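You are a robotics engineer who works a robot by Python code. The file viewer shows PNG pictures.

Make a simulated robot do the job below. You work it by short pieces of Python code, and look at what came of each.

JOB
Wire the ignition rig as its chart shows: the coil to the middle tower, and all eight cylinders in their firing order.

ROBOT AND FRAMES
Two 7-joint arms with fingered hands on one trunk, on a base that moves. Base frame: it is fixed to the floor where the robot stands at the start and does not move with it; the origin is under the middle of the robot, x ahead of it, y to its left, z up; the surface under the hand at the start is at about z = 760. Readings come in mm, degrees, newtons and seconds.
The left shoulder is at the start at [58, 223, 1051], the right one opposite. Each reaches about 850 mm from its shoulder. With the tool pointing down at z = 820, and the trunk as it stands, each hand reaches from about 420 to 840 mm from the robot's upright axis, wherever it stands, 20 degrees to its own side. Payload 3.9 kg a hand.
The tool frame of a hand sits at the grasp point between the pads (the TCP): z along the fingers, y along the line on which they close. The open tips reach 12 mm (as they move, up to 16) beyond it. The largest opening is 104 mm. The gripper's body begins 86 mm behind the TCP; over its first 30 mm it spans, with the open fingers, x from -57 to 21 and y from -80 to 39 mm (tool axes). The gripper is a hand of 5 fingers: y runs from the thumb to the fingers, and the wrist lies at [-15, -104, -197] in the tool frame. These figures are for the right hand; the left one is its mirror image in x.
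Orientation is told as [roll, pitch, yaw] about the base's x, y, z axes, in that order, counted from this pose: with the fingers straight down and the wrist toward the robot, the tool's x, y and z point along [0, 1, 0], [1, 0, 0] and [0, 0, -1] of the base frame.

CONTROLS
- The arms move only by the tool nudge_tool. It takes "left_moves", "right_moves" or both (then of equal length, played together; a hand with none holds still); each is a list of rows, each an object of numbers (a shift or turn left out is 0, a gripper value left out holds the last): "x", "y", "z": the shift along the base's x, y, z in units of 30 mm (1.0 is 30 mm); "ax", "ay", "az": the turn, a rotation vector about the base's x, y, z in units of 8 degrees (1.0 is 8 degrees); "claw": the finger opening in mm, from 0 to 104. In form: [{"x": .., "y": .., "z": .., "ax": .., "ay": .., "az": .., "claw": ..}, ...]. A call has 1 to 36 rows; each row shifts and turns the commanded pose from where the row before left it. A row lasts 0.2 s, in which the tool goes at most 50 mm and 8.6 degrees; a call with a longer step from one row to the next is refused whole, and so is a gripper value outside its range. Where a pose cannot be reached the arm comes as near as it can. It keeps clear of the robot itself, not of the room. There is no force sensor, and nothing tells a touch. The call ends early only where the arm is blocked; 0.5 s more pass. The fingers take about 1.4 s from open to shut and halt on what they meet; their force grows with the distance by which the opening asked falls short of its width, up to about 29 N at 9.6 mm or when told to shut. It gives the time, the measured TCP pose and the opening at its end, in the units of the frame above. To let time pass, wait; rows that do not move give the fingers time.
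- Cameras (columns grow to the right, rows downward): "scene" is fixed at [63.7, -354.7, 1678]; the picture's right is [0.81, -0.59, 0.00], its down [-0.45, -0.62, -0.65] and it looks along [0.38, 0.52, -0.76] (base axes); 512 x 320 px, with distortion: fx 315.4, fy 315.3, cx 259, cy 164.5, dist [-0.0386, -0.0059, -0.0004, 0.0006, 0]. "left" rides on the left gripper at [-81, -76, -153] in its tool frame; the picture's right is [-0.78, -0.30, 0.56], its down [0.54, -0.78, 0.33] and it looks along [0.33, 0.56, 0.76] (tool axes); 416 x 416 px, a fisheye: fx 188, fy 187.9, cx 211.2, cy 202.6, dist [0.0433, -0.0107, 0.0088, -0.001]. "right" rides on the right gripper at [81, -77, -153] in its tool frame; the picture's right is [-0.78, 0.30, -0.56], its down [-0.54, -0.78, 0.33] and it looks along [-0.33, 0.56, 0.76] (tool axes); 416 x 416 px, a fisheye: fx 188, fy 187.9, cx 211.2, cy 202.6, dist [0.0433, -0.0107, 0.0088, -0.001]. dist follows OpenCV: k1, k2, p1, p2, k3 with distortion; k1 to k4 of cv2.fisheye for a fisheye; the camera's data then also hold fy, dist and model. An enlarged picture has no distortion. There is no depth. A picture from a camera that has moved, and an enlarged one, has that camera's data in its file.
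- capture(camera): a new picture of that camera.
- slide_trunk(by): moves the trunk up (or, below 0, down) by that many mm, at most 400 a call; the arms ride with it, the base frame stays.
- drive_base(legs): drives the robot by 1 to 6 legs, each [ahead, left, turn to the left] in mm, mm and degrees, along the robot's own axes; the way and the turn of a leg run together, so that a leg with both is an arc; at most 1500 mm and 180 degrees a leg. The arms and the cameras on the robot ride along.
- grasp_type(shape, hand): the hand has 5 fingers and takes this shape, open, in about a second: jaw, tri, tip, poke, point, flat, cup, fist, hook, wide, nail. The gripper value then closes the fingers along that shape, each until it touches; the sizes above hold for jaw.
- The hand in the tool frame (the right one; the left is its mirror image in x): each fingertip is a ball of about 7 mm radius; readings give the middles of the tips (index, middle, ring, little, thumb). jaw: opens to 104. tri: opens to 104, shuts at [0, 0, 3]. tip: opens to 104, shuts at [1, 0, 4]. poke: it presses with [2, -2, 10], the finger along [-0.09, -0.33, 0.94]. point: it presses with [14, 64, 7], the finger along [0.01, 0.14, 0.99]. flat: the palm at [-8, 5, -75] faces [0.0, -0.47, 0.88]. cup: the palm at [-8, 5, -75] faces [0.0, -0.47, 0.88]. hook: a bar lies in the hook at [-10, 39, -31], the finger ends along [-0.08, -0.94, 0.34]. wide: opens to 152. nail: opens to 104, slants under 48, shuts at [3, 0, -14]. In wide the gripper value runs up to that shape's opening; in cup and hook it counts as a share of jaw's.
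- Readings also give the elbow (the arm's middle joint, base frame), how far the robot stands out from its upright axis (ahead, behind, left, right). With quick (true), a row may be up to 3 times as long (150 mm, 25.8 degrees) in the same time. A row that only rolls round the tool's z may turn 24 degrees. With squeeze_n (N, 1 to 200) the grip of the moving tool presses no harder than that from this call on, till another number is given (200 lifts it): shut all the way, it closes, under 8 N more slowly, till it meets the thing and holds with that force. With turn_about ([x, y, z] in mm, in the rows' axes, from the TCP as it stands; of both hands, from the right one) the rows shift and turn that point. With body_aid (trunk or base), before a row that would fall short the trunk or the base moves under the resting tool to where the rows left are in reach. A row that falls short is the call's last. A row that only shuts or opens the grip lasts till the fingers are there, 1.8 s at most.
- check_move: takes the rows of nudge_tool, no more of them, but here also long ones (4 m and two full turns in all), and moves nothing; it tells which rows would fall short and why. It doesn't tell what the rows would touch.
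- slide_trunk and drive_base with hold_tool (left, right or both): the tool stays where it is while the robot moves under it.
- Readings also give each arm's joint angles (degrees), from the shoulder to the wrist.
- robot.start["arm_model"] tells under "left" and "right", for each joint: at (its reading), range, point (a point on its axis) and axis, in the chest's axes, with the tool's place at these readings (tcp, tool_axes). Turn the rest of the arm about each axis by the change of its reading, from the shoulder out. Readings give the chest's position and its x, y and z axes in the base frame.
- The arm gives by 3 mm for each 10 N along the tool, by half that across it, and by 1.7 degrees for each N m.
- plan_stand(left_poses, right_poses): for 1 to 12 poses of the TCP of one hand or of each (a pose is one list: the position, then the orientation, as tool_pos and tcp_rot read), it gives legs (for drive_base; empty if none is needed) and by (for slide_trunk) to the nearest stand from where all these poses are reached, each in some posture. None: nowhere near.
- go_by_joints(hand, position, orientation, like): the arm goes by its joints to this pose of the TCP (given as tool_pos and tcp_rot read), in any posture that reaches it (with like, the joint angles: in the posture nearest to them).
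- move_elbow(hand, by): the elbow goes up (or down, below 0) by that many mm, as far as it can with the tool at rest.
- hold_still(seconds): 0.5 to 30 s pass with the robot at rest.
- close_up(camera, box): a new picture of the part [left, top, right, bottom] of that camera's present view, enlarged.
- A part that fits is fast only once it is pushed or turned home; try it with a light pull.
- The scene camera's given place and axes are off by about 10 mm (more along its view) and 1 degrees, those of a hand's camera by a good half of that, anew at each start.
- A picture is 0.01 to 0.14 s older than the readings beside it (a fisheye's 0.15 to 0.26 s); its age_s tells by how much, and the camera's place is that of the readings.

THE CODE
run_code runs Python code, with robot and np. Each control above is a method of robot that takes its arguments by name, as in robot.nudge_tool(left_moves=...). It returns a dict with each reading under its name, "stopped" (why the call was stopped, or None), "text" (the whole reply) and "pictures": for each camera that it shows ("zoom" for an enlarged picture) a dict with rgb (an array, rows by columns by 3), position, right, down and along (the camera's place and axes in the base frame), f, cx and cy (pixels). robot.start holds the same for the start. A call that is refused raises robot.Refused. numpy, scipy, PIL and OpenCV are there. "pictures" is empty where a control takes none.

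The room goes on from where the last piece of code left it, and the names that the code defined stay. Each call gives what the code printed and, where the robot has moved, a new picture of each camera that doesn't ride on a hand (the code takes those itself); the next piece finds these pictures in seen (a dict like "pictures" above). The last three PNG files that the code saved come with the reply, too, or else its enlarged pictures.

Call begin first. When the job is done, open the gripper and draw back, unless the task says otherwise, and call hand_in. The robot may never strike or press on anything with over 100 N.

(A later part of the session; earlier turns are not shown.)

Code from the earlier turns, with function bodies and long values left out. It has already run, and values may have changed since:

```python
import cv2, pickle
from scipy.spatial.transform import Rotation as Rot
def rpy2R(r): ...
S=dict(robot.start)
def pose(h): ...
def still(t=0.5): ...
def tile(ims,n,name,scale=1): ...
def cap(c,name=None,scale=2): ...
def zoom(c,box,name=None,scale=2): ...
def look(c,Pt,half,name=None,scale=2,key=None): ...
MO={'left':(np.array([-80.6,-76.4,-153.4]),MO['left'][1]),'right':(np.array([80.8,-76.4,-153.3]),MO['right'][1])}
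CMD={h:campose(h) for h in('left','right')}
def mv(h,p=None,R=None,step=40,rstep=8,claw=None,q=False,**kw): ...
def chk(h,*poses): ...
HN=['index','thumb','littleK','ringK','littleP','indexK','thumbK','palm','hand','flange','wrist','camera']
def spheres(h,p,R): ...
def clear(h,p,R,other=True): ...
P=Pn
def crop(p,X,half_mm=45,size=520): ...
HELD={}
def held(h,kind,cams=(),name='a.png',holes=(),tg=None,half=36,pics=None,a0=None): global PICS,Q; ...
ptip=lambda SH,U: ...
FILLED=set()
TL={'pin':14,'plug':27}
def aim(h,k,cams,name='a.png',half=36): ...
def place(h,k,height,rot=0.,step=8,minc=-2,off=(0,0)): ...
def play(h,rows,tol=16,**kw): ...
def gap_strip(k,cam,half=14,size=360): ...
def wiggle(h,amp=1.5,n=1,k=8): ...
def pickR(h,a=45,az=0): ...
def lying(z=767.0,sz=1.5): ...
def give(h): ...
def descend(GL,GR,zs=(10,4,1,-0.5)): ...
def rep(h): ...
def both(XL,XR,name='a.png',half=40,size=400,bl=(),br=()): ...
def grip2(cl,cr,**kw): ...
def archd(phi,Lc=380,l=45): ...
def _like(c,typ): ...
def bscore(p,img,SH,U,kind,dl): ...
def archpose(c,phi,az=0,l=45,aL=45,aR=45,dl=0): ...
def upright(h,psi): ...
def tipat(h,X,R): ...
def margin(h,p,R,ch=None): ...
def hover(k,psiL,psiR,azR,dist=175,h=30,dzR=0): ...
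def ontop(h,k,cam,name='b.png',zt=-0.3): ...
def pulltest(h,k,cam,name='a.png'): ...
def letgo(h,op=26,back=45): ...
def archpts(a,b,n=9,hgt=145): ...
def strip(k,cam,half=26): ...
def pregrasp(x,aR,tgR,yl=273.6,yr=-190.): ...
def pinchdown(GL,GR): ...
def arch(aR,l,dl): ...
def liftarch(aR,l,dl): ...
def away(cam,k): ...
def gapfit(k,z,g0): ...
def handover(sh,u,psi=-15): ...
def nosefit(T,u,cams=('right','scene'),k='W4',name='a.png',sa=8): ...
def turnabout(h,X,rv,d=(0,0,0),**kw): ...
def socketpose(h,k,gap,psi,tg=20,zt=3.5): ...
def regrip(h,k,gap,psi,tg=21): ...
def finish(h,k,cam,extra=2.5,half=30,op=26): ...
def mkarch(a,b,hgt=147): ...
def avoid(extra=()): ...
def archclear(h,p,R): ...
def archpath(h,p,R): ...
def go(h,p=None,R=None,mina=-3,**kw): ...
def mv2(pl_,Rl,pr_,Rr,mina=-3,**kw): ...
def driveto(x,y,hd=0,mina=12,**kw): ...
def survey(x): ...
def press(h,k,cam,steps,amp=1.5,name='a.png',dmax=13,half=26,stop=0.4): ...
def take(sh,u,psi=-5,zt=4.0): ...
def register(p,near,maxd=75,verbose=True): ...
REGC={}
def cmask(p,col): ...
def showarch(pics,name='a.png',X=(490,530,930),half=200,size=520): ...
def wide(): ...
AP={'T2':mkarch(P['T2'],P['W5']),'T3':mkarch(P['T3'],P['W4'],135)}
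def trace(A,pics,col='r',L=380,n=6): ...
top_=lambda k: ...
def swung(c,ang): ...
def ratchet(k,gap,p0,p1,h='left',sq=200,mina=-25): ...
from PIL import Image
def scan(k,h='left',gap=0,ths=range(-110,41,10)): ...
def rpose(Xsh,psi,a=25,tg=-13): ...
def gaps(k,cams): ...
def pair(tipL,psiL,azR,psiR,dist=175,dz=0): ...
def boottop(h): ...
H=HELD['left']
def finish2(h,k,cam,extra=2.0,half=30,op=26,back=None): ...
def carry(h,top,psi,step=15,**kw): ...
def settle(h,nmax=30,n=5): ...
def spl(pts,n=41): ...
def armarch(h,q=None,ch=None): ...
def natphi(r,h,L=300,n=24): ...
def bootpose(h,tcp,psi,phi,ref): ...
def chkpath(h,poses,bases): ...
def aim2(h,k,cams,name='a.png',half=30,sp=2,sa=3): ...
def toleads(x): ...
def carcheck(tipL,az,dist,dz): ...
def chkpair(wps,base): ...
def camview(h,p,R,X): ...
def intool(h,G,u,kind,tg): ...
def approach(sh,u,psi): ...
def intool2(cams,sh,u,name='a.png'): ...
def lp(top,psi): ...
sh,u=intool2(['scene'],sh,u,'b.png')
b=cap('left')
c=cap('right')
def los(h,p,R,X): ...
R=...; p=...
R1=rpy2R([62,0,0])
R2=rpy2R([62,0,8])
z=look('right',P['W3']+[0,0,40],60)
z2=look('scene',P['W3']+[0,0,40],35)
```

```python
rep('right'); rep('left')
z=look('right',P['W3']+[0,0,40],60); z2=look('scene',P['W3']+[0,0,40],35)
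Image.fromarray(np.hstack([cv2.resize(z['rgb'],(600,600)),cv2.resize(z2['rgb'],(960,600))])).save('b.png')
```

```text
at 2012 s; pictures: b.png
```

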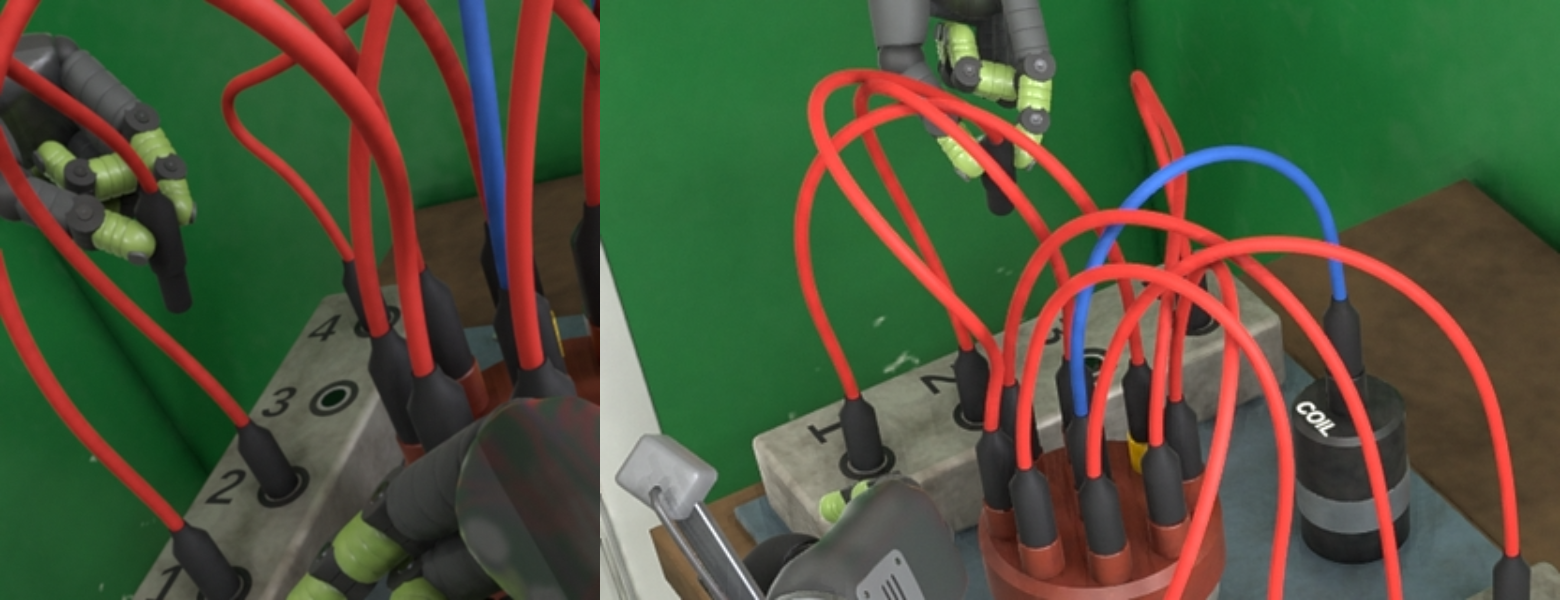

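```python
tip,u=aim('left','W3',('right','scene'),name='b.png')
t,R=CMD['left']; H=HELD['left']; tt=H['st']+27*H['ut']; u=R@H['ut']
ax=np.cross(u,[0,0,-1.]); R2=Rot.from_rotvec(0.6*ax).as_matrix()@R
p=P['W3']+[0,0,20]-R2@tt; print(p,clear('left',p,R2)[:2],archclear('left',p,R2)[:2],chk('left',(p,R2)))
place('left','W3',20,0.6,step=6); settle('left',n=3)
tip,u=aim('left','W3',('right',),name='c.png'); print(S['left_opening'])
```

```text
Traceback (most recent call last):
  File "code288", line 1, in <module>
    tip,u=aim('left','W3',('right','scene'),name='b.png')
          ~~~^^^^^^^^^^^^^^^^^^^^^^^^^^^^^^^^^^^^^^^^^^^^
  File "code49", line 20, in aim
    pics=[register(look(c,sh+4*u,27 if c=='scene' else 35),P[k]) for c in cams]
          ~~~~~~~~^^^^^^^^^^^^^^^^^^^^^^^^^^^^^^^^^^^^^^^^^^^^^^
  File "code112", line 9, in register
    X,s=findhole(p,P[k],'W' if k[0]=='W' else 'T',6,0.15)
        ~~~~~~~~^^^^^^^^^^^^^^^^^^^^^^^^^^^^^^^^^^^^^^^^^
  File "code13", line 12, in findhole
    im,W=top(p,c,hw,res)
         ~~~^^^^^^^^^^^^
TypeError: 'list' object is not callable
at 2016 s; pictures: 5162_zoom.png, 5164_zoom.png
```

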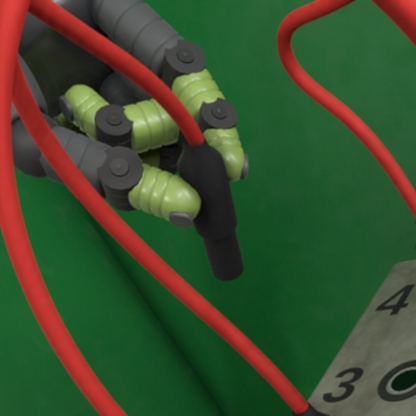

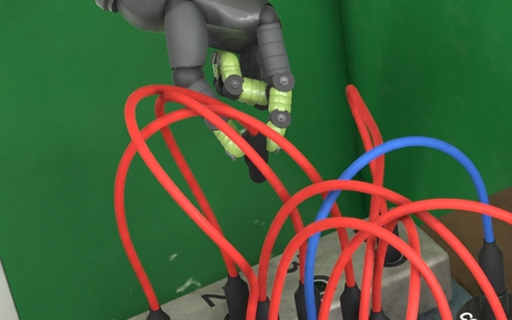

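```python
import linecache,re
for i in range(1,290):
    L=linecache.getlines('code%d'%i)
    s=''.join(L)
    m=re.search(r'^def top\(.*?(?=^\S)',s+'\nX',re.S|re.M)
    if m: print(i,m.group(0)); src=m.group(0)
```

```text
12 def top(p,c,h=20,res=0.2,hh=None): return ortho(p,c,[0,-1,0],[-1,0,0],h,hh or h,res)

at 2016 s; pictures: none, as the robot has not moved
```

```python
exec(src)
tip,u=aim('left','W3',('right','scene'),name='b.png')
t,R=CMD['left']; H=HELD['left']; tt=H['st']+27*H['ut']; u=R@H['ut']
ax=np.cross(u,[0,0,-1.]); R2=Rot.from_rotvec(0.6*ax).as_matrix()@R
p=P['W3']+[0,0,20]-R2@tt; print(p,clear('left',p,R2)[:2],archclear('left',p,R2)[:2],chk('left',(p,R2)))
place('left','W3',20,0.6,step=6); settle('left',n=3)
tip,u=aim('left','W3',('right',),name='c.png'); print(S['left_opening'])
```

```text
left held a=10.4 side=3.6 grip=21.1 axis pt [-0.7  1.5  5.2] sh [529.6 707.1 911.6] u [0.218, 0.48, -0.85] [21.9, 30.3, 9.7]
  tip-hole [-7.9 52.1 73.4] tilt [12.6 28.7]
[539.4 662.  886.3] [(34, 'littleK', 'bankL'), (84, 'thumb', 'cap')] [(11, 'indexK', 'T3'), (33, 'littleP', 'bootW4')] every row is in reach
thumb x [0.1, 0.1, 0.1]
  reg right ['W3'] [-0.3  0.8  0.4]
left held a=9.9 side=3.4 grip=21.9 axis pt [-0.3  0.3  3.8] sh [540.6 663.3 863.2] u [0.102, 0.223, -0.969] [22.7, 36.8]
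  tip-hole [-0.   1.5 21.7] tilt [ 5.8 12.9]
9.8
at 2032 s; pictures: scene, b.png, c.png
```

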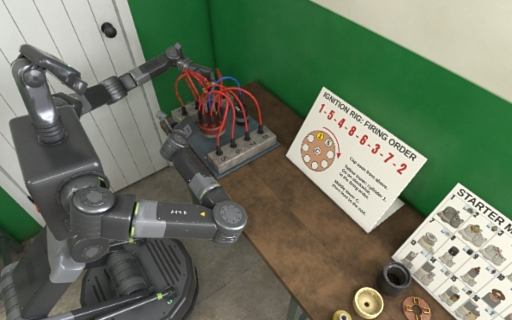

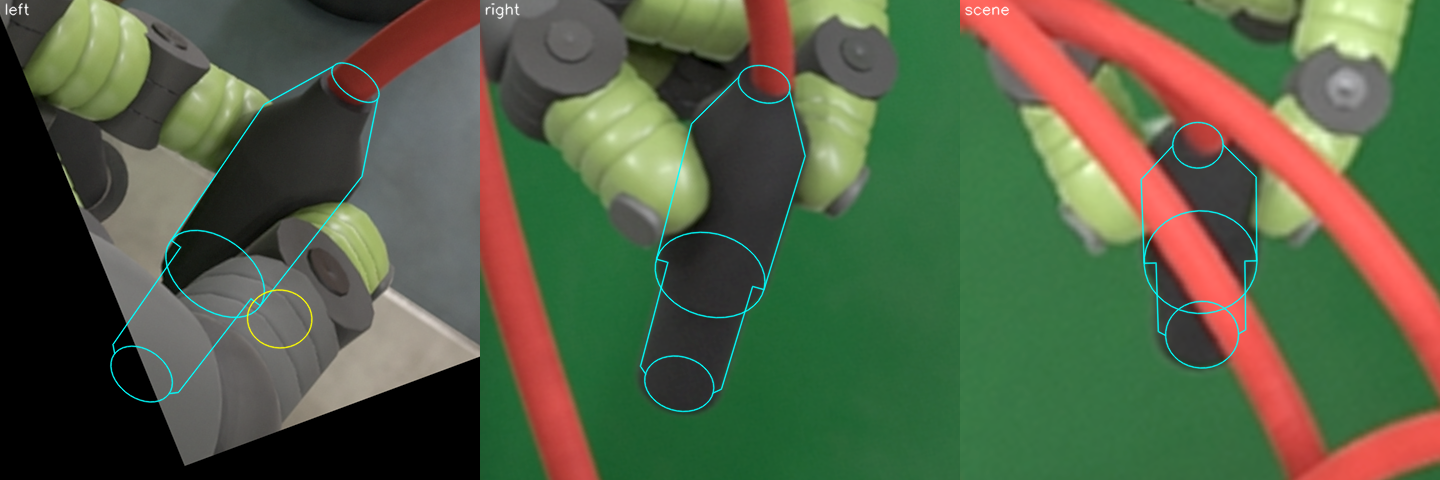

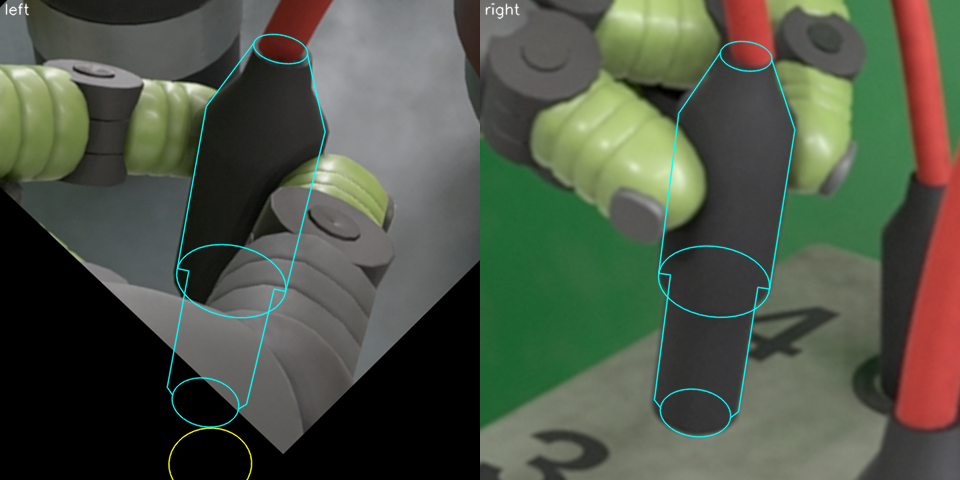

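```python
t,R=CMD['left']; H=HELD['left']; tt=H['st']+27*H['ut']; u=R@H['ut']
ax=np.cross(u,[0,0,-1.]); R2=Rot.from_rotvec(0.3*ax).as_matrix()@R
p=P['W3']+[0,0,4]-R2@tt; print(p,clear('left',p,R2)[:2],archclear('left',p,R2)[:2],chk('left',(p,R2)))
place('left','W3',5,0.3,step=4); settle('left',n=3)
tip,u=aim('left','W3',('right',),name='c.png'); print(S['left_opening'],give('left'))
z=look('scene',P['W3']+[0,0,20],27); Image.fromarray(crop(z,P['W3']+[0,0,20],50,500)['rgb']).save('b.png')
```

```text
[540.9 663.9 869.1] [(13, 'littleK', 'bankL'), (70, 'littleK', 'table')] [(11, 'indexK', 'T3'), (28, 'littleP', 'bootW4')] every row is in reach
thumb x [3.5, 0.7, -2.4, -2.4, -3.0]
  reg right ['W3'] [-0.4  0.7  0.2]
left held a=9.8 side=-3.4 grip=21.0 axis pt [-0.4  0.1  4.8] sh [537.9 664.4 849.6] u [-0.041, 0.195, -0.98] [24.8, 30.5]
  tip-hole [-6.6  1.8  7.9] tilt [-2.4 11.2]
10.3 [-0.3  1.   0.8]
at 2045 s; pictures: scene, c.png, b.png
```

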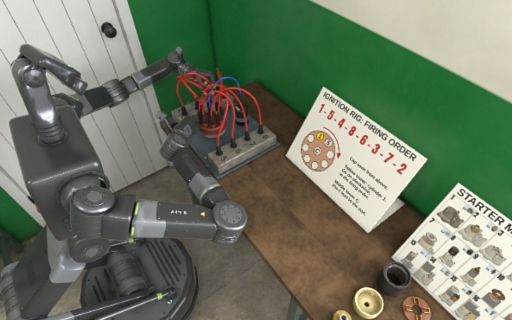

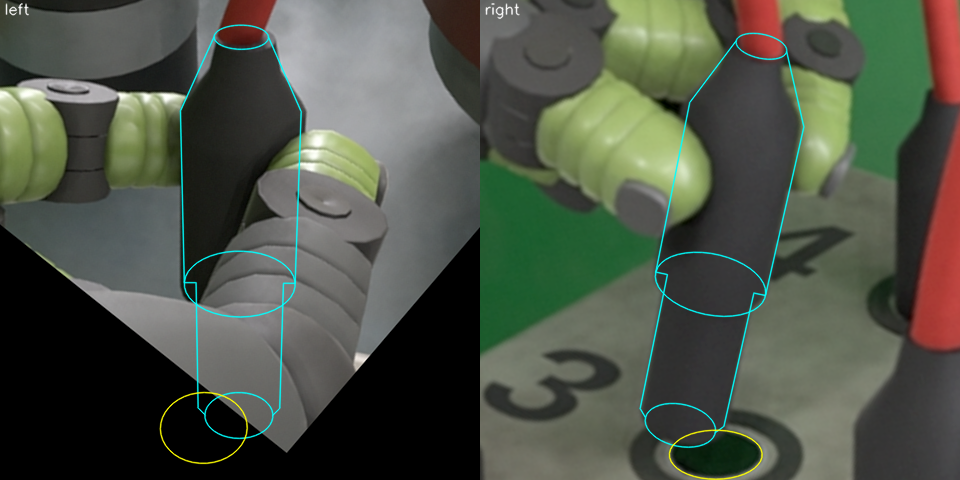

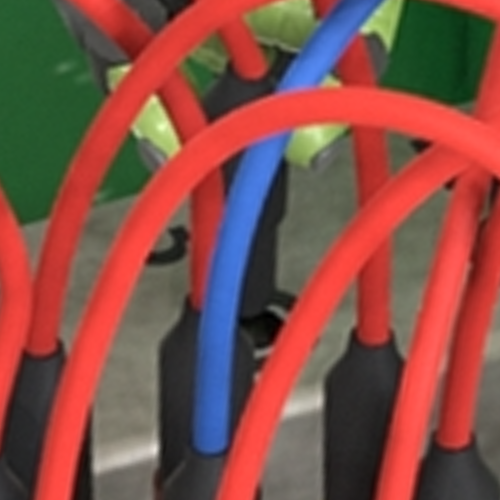

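```python
settle('left',n=5)
tip,u=aim('left','W3',('right',),name='b.png')
place('left','W3',3.5,0.0,step=2); settle('left',n=4)
tip,u=aim('left','W3',('right',),name='c.png'); print(S['left_opening'],give('left'),S['left_fingertips'][4])
```

```text
thumb x [-2.7, 0.7, 2.3, 2.3, -0.5, -0.5, -0.6, -1.0, -1.2]
  reg right ['W3'] [-0.4  0.7  0.3]
left held a=4.9 side=0.7 grip=21.8 axis pt [-0.2  0.6  4.5] sh [540.6 666.  849. ] u [0.054, 0.253, -0.966] [22.7, 31.9]
  tip-hole [-1.4  4.9  7.7] tilt [ 3.1 14.6]
thumb x [-0.6, -0.6, 0.4, 0.4, -0.1, 1.8, 1.8, -0.8, -0.4, -2.2, -2.2, -2.2, -2.2]
  reg right ['W3'] [-0.4  0.6  0.1]
left held a=1.8 side=0.4 grip=21.9 axis pt [-0.1  0.3  3.7] sh [542.5 663.5 843.6] u [0.066, 0.304, -0.95] [22.8, 28.1]
  tip-hole [0.9 3.7 2.7] tilt [ 3.8 17.7]
10.4 [ 0.1  1.7 -0.8] [-2.2, -12.6, 3.1]
at 2073 s; pictures: scene, b.png, c.png
```

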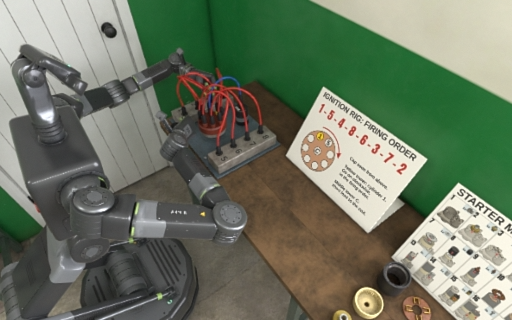

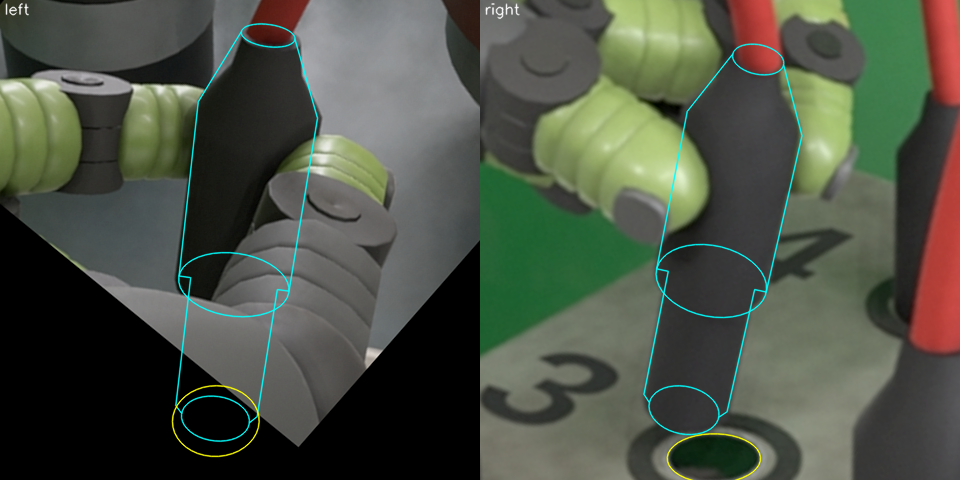

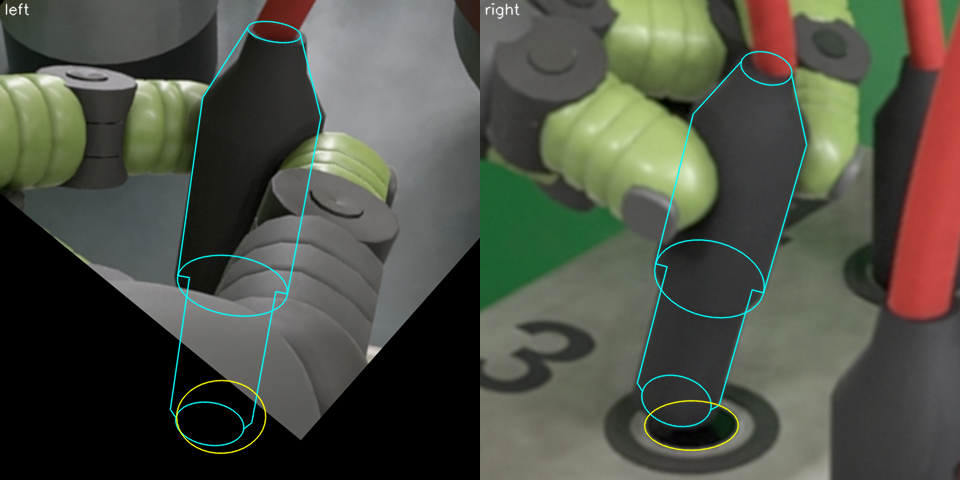

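```python
p=CMD['left'][0]
print(clear('left',p+[-0.5,-4,-7],CMD['left'][1])[:2])
mv('left',p+[-0.5,-4.5,-0.5],step=3,q=True); mv('left',p+[-0.3,-4.0,-7],step=2,q=True); still(0.5)
tip,u=aim('left','W3',('right',),name='c.png'); print(S['left_opening'],give('left'),S['left_fingertips'][4])
```

```text
[(3, 'littleK', 'bankL'), (60, 'littleK', 'table')]
  reg right ['W3'] [-0.4  0.7  0.3]
left held a=-1.3 side=2.2 grip=21.2 axis pt [0.  0.3 3.7] sh [542.6 658.5 841.3] u [0.115, 0.339, -0.934] [21.8, 28.9]
  tip-hole [ 2.3 -0.3  0.8] tilt [ 6.6 19.8]
10.2 [-0.4  0.8  2.7] [-1.9, -12.6, 2.3]
at 2083 s; pictures: scene, c.png
```

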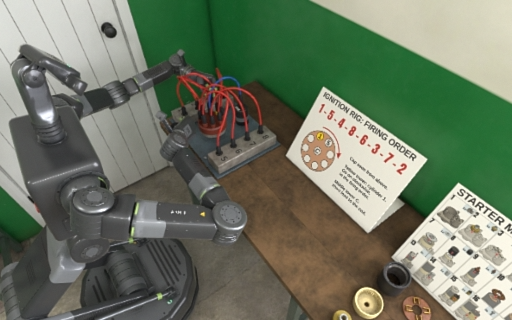

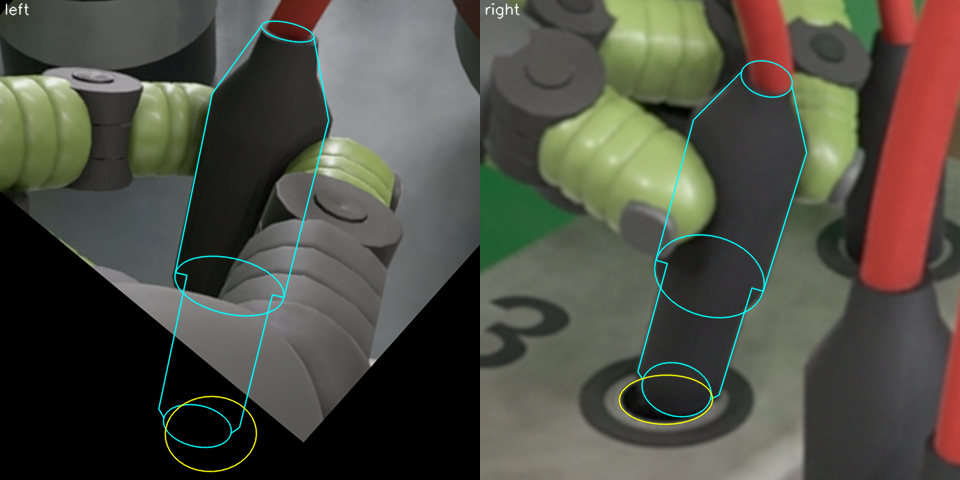

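```python
print(Rot.from_matrix(pose('left')[1]@CMD['left'][1].T).as_rotvec(degrees=True), S['left_fingertips'])
z=look('right',P['W3']+[0,25,25],35); z2=look('right',P['W3']+[0,0,5],12)
t,R=CMD['left']; X,r=spheres('left',*pose('left')); 
for n,x,rr in zip(HN,X,r):
    if x[2]-rr<835: print(n,x.round(),rr)
Image.fromarray(np.hstack([cv2.resize(np.clip(255*(z['rgb']/255.)**0.7,0,255).astype(np.uint8),(700,700)),cv2.resize(np.clip(255*(z2['rgb']/255.)**0.6,0,255).astype(np.uint8),(700,700))])).save('b.png')
```

```text
[-0.2 -0.2 -0. ] [[-0.6, 11.5, 3.5], [8.6, -3.1, -58.1], [24.8, -4.9, -65.4], [36.8, -5.5, -69.7], [-1.9, -12.6, 2.3]]
littleK [570. 695. 831.] 8.0
ringK [566. 681. 843.] 8.0
littleP [588. 701. 834.] 10.0
at 2087 s; pictures: b.png
```

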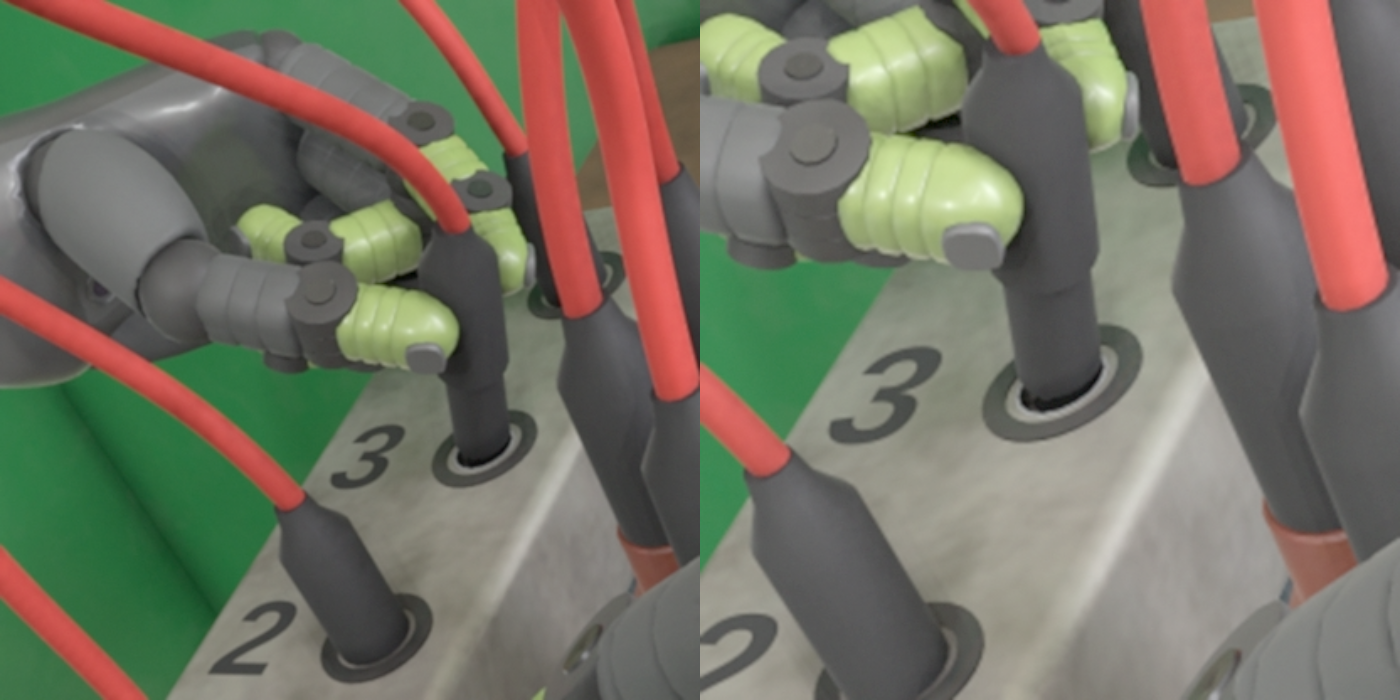

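```python
from scipy.spatial.transform import Slerp
gt=np.array([0,0.3,3.7])
def pinchmove(d,frac=0.,Rg=None,step=2):
    t,R=CMD['left']; g=t+R@gt+np.array(d,float)
    R2=R if not frac else Slerp([0,1],Rot.from_matrix([R,Rg]))(frac).as_matrix()
    mv('left',g-R2@gt,R2,step=step,rstep=2,q=True); still(0.4)
    print('pinch-hole',(g-P['W3']).round(1),'give',give('left'),'open',S['left_opening'],'thumb',S['left_fingertips'][4])
def peek(half=32):
    z=register(look('right',P['W3']+[0,0,18],35),P['W3'],verbose=False)
    return np.clip(255*(crop(z,P['W3']+[0,0,22],half,400)['rgb']/255.)**0.7,0,255).astype(np.uint8)
ims=[]
pinchmove([-1,5,0.5]); ims.append(peek())
pinchmove([0.5,5,0.5]); ims.append(peek())
tile(ims,2,'b.png')
HELD['left']['a']=11
tip,u=aim('left','W3',('right',),name='c.png')
```

```text
Traceback (most recent call last):
  File "code295", line 12, in <module>
    pinchmove([-1,5,0.5]); ims.append(peek())
    ~~~~~~~~~^^^^^^^^^^^^
  File "code295", line 6, in pinchmove
    mv('left',g-R2@gt,R2,step=step,rstep=2,q=True); still(0.4)
                                                    ~~~~~^^^^^
  File "code10", line 2, in still
    def still(t=0.5): return upd(robot.hold_still(seconds=t))
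                                 ~~~~~~~~~~~~~~~~^^^^^^^^^^^
Refused: 0.4 is not a number from 0.5 to 30
at 2092 s; pictures: scene
```

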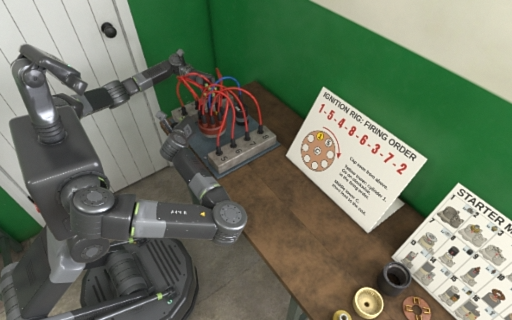

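```python
def pinchmove(d,frac=0.,Rg=None,step=2):
    t,R=CMD['left']; g=t+R@gt+np.array(d,float)
    R2=R if not frac else Slerp([0,1],Rot.from_matrix([R,Rg]))(frac).as_matrix()
    mv('left',g-R2@gt,R2,step=step,rstep=2,q=True); still(0.5)
    print('pinch-hole',(g-P['W3']).round(1),'give',give('left'),'open',S['left_opening'],'thumb',S['left_fingertips'][4])
ims=[peek()]; print(give('left'))
pinchmove([0.5,5,0.0]); ims.append(peek())
tile(ims,2,'b.png')
HELD['left']['a']=11
tip,u=aim('left','W3',('right',),name='c.png')
```

```text
[0.4 0.8 1.7]
pinch-hole [-2.8 -6.3 42.9] give [-0.5  0.9  2. ] open 10.3 thumb [-0.6, -12.6, 2.7]
  reg right ['W3'] [-0.4  0.9  0.3]
left held a=-0.6 side=1.7 grip=19.7 axis pt [0.  0.8 4.3] sh [542.1 668.  842.1] u [0.1, 0.331, -0.938] [22.8, 30.0]
  tip-hole [1.4 9.  1.5] tilt [ 5.7 19.3]
at 2098 s; pictures: scene, b.png, c.png
```

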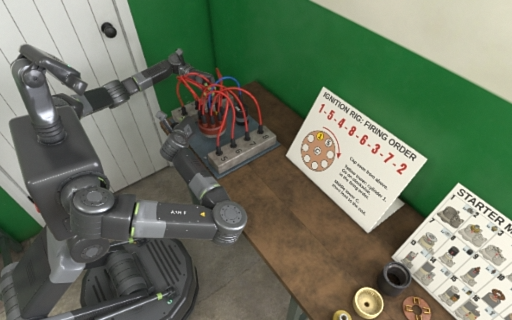

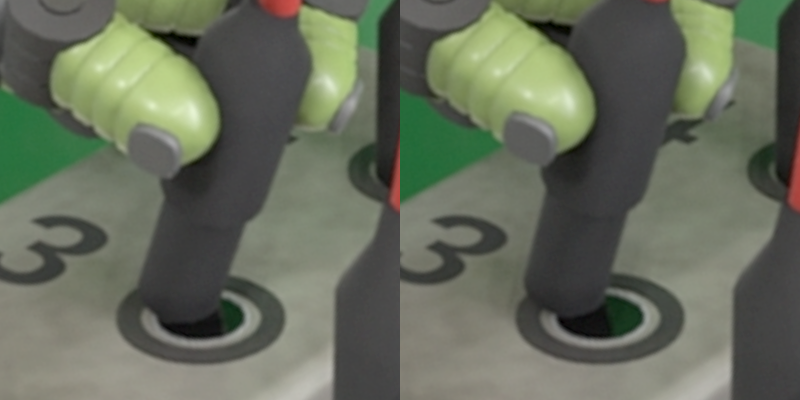

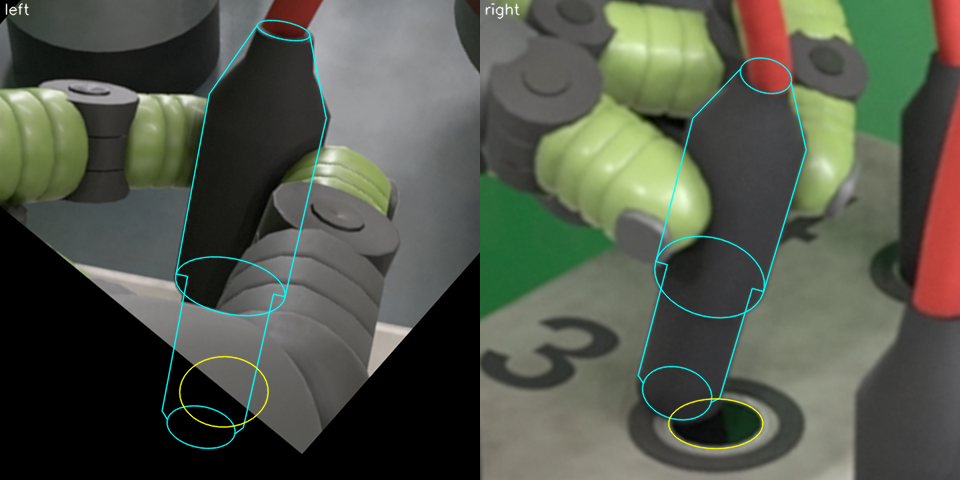

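```python
ims=[]
pinchmove([-1.7,-5,0]); ims.append(peek())
pinchmove([0,-4.5,-1]); ims.append(peek())
tile(ims,2,'b.png')
tip,u=aim('left','W3',('right',),name='c.png')
```

```text
pinch-hole [ -4.5 -11.3  42.9] give [-0.6  0.5  1.1] open 10.3 thumb [-0.6, -12.6, 2.7]
pinch-hole [ -4.5 -15.8  41.9] give [ 0.2 -0.4  1.6] open 10.2 thumb [-0.1, -13.2, 4.0]
  reg right ['W3'] [-0.3  0.8  0.4]
left held a=-3.2 side=3.8 grip=19.6 axis pt [0.  0.  2.7] sh [542.1 659.1 841.1] u [0.149, 0.359, -0.922] [23.7, 27.6]
  tip-hole [2.7 0.9 0.9] tilt [ 8.6 21. ]
at 2104 s; pictures: scene, b.png, c.png
```

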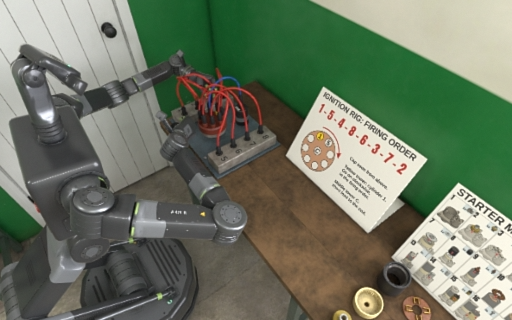

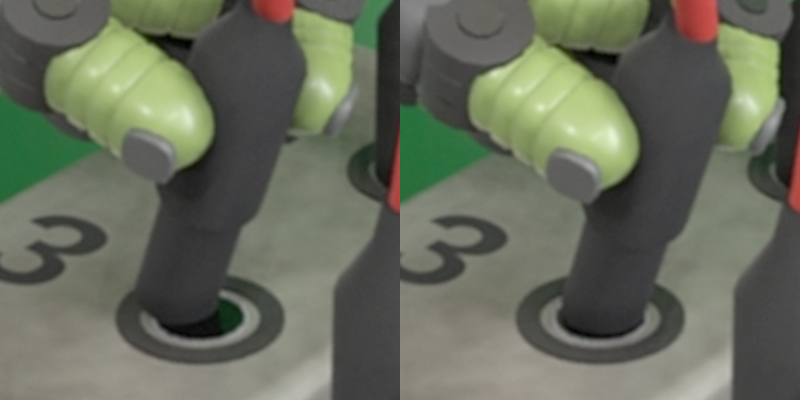

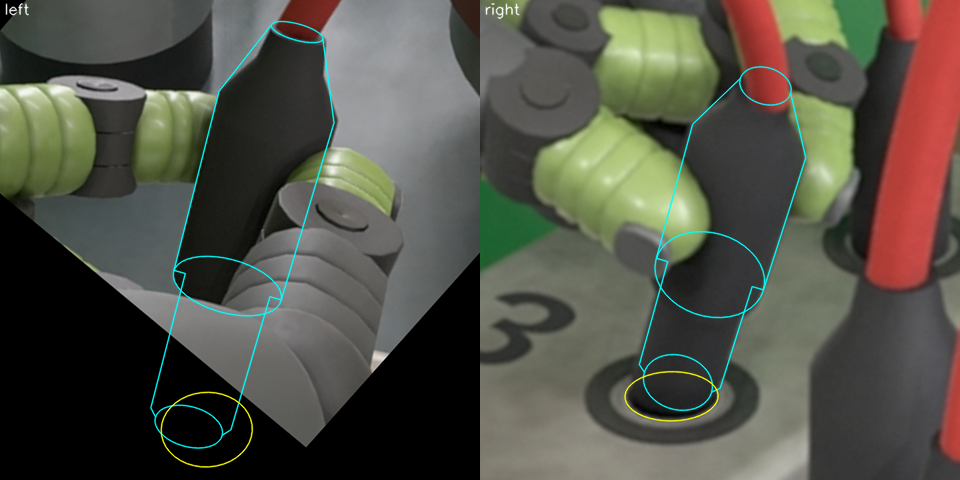

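```python
ims=[peek(26)]
pinchmove([0.3,0.3,-2.5]); ims.append(peek(26))
pinchmove([0.5,2.5,-0.5]); ims.append(peek(26))
tile(ims,3,'b.png')
X,r=spheres('left',*pose('left')); print([(n,round(x[2]-rr-815.3,1)) for n,x,rr in zip(HN,X,r) if x[2]-rr<830])
```

```text
pinch-hole [ -4.2 -15.5  39.4] give [0.4 0.3 0.7] open 10.3 thumb [-0.2, -12.9, 3.4]
pinch-hole [ -3.7 -13.   38.9] give [-0.5 -1.3  1.5] open 10.3 thumb [-0.2, -12.9, 3.4]
[('littleK', np.float64(3.0)), ('littleP', np.float64(4.5))]
at 2112 s; pictures: scene, b.png
```

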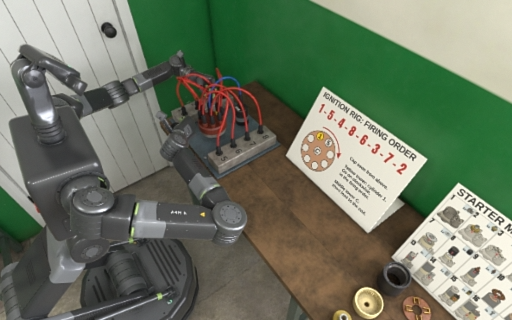

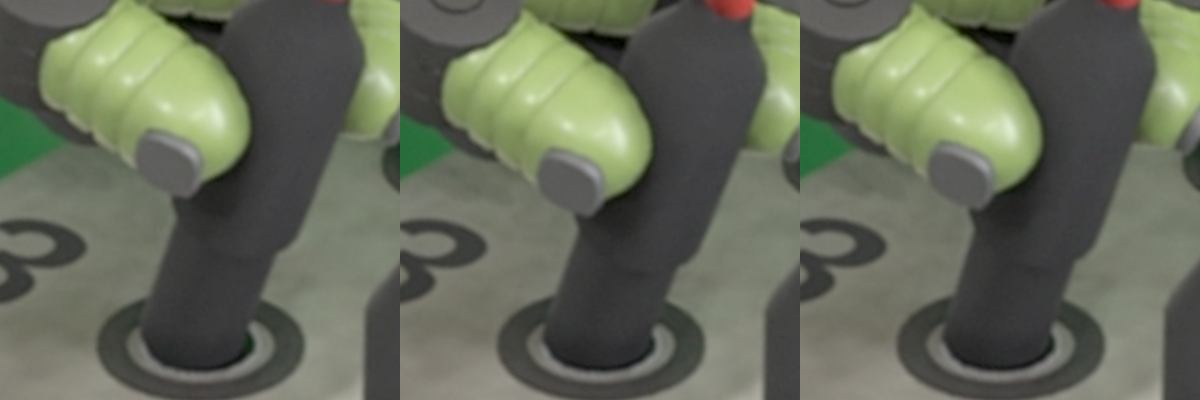

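```python
Rg=rpy2R([-47,0,-15])
ims=[]
pinchmove([1,3.5,-0.5]); ims.append(peek(26))
pinchmove([1,3.5,-1],0.12,Rg); ims.append(peek(26))
tile(ims,2,'b.png')
X,r=spheres('left',*pose('left')); print([(n,round(x[2]-rr-815.3,1)) for n,x,rr in zip(HN,X,r) if x[2]-rr<830])
```

```text
pinch-hole [-2.7 -9.5 38.4] give [0.  0.2 3.1] open 10.0 thumb [-2.3, -12.8, 3.2]
pinch-hole [-1.7 -6.  37.4] give [ 0.1 -2.5  4.4] open 10.0 thumb [-2.3, -12.8, 3.2]
[('littleK', np.float64(5.5)), ('littleP', np.float64(7.5))]
at 2114 s; pictures: scene, b.png
```

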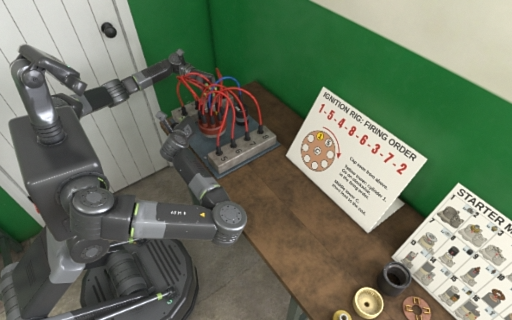

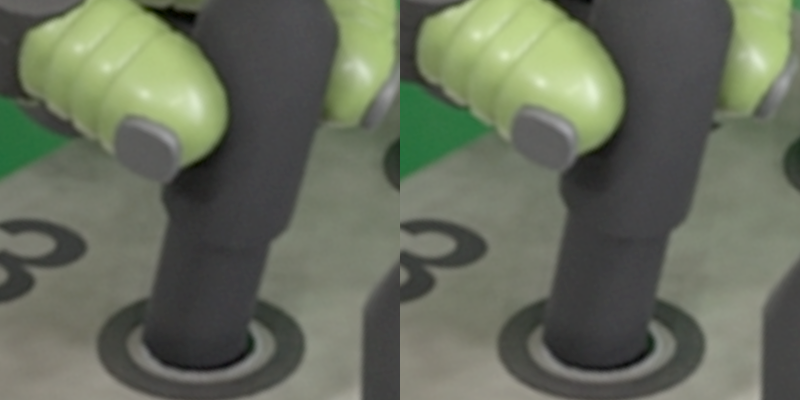

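```python
ims=[]
pinchmove([1,3.5,0.8],0.2,Rg); ims.append(peek(26))
pinchmove([1,3.5,0.5],0.25,Rg); ims.append(peek(26))
tile(ims,2,'b.png')
HELD['left']['a']=28
tip,u=aim('left','W3',('right',),name='c.png')
```

```text
pinch-hole [-0.7 -2.5 38.2] give [-0.9 -3.6  4.4] open 10.2 thumb [-2.3, -12.8, 3.2]
pinch-hole [ 0.3  1.  38.7] give [-0.9 -3.4  4.9] open 10.2 thumb [-2.3, -12.8, 3.2]
  reg right ['W3'] [-0.8  1.4  0.5]
left held a=24.0 side=0.5 grip=18.6 axis pt [-1.1  0.9  4.4] sh [542.5 665.8 841.2] u [0.024, 0.106, -0.994] [24.5, 32.2]
  tip-hole [-0.2  0.8 -0.9] tilt [1.4 6.1]
at 2117 s; pictures: scene, b.png, c.png
```

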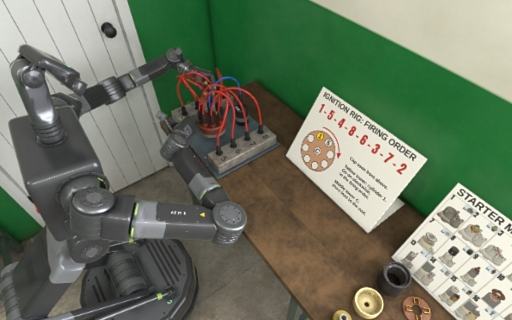

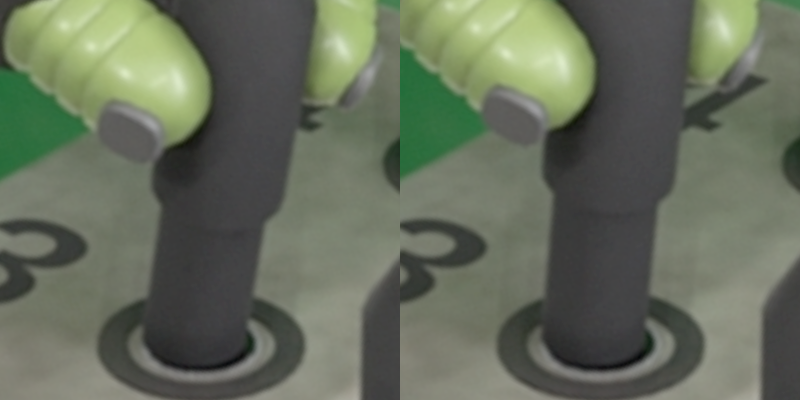

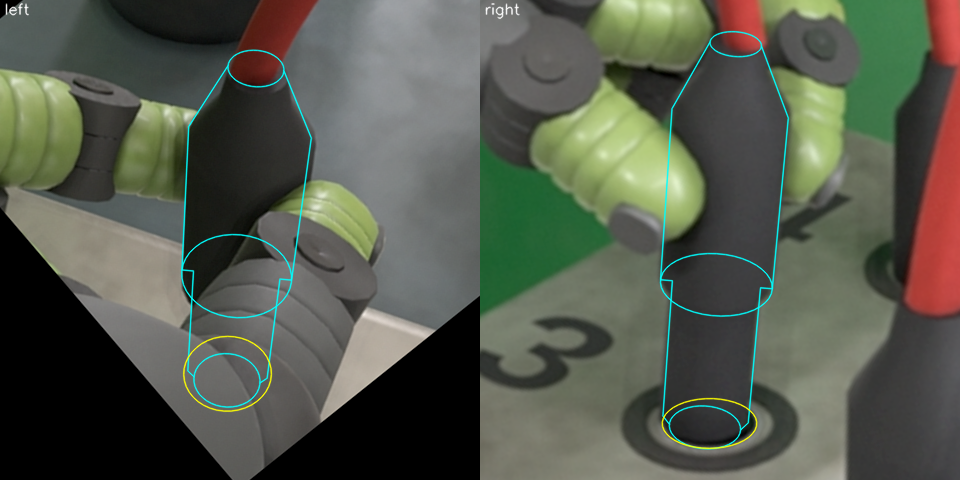

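```python
ims=[]
pinchmove([0.5,3.0,0.8],0.35,Rg); ims.append(peek(26))
pinchmove([0.5,3.0,0.5],0.5,Rg); ims.append(peek(26))
wiggle('left',1.2); still(0.5); print(give('left')); ims.append(peek(26))
tile(ims,3,'b.png')
HELD['left']['a']=38
tip,u=aim('left','W3',('right',),name='c.png')
```

```text
pinch-hole [ 0.8  4.  39.5] give [-0.3 -3.3  4.9] open 10.2 thumb [-2.3, -12.8, 3.2]
pinch-hole [ 1.3  7.  40. ] give [-0.5 -2.3  5.4] open 10.2 thumb [-0.7, -13.1, 2.8]
[-1.  -2.   5.5]
  reg right ['W3'] [-0.8  1.3  0.3]
left held a=41.1 side=1.4 grip=20.0 axis pt [-1.3  0.6  3.4] sh [544.  670.9 841.6] u [0.005, -0.052, -0.999] [25.3, 34.1]
  tip-hole [ 0.8  1.5 -0.7] tilt [ 0.3 -3. ]
at 2123 s; pictures: scene, b.png, c.png
```

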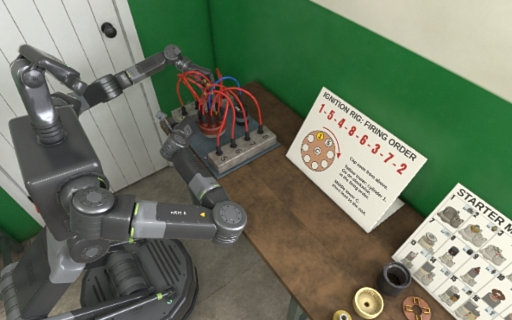

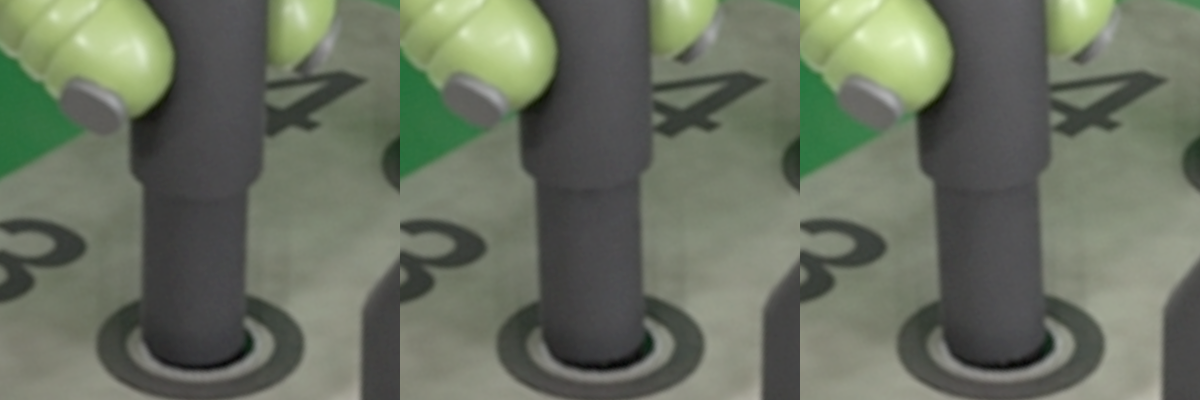

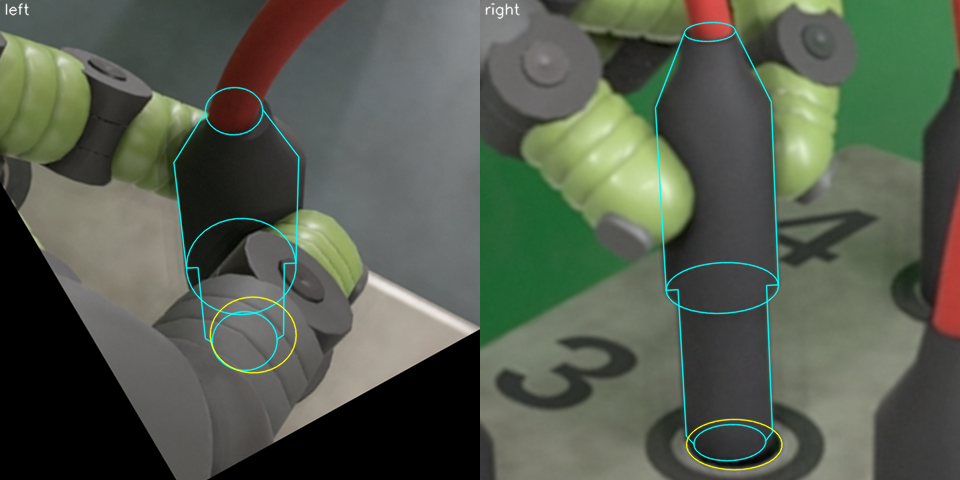

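```python
ims=[]
pinchmove([-1.0,-3.5,3.5],step=1.5); ims.append(peek(26))
pinchmove([-0.3,-2.0,0.0],step=1); ims.append(peek(26))
tile(ims,2,'b.png')
tip,u=aim('left','W3',('right',),name='c.png')
```

```text
pinch-hole [ 0.3  3.5 43.5] give [-1.4 -1.1  1.5] open 10.2 thumb [-0.6, -13.0, 2.9]
pinch-hole [ 0.   1.5 43.5] give [-1.  -1.   1.7] open 10.3 thumb [-0.6, -13.0, 2.9]
  reg right ['W3'] [-0.8  1.1  0.1]
left held a=36.0 side=1.9 grip=21.0 axis pt [-1.   0.6  3.4] sh [543.  668.8 841.3] u [0.035, 0.037, -0.999] [23.1, 32.3]
  tip-hole [ 0.5  1.8 -1. ] tilt [2.  2.1]
at 2126 s; pictures: scene, b.png, c.png
```

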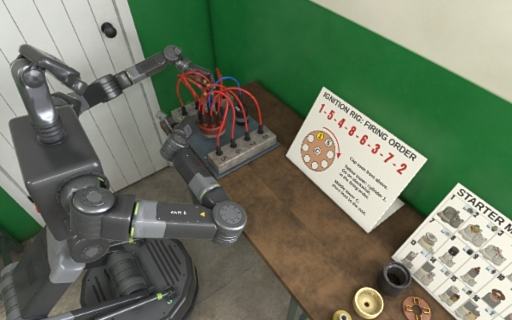

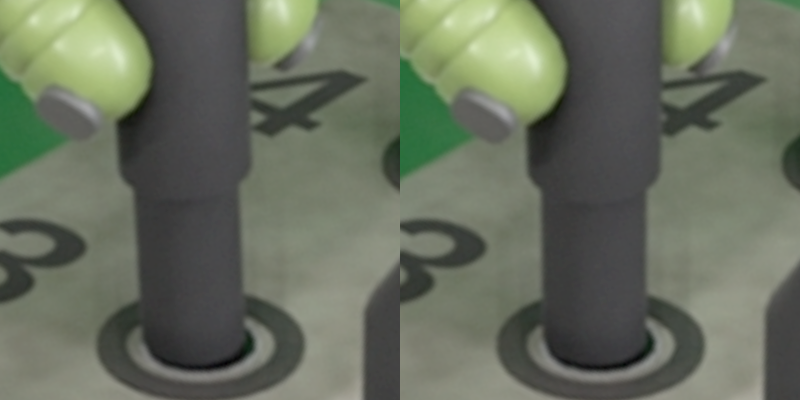

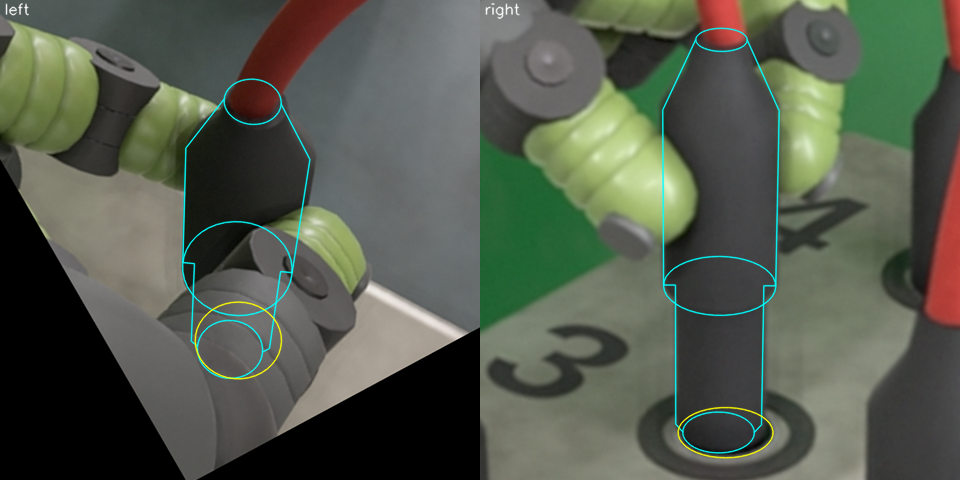

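```python
ims=[]
pinchmove([-0.5,-2.0,1.5],step=1); ims.append(peek(26))
pinchmove([-0.3,-2.0,0.0],step=1); ims.append(peek(26))
tile(ims,2,'b.png')
tip,u=aim('left','W3',('right',),name='c.png')
```

```text
pinch-hole [-0.5 -0.5 45. ] give [-0.8  0.1  0.8] open 10.4 thumb [-0.6, -13.0, 2.9]
pinch-hole [-0.8 -2.5 45. ] give [-0.5  0.5 -0.3] open 10.4 thumb [-0.6, -13.0, 2.9]
  reg right ['W3'] [-0.9  1.2  0.1]
left held a=32.8 side=2.0 grip=19.6 axis pt [-0.7 -0.   3. ] sh [542.3 667.5 841.3] u [0.052, 0.091, -0.995] [22.3, 29.2]
  tip-hole [ 0.3  2.  -0.8] tilt [3.  5.2]
at 2128 s; pictures: scene, b.png, c.png
```

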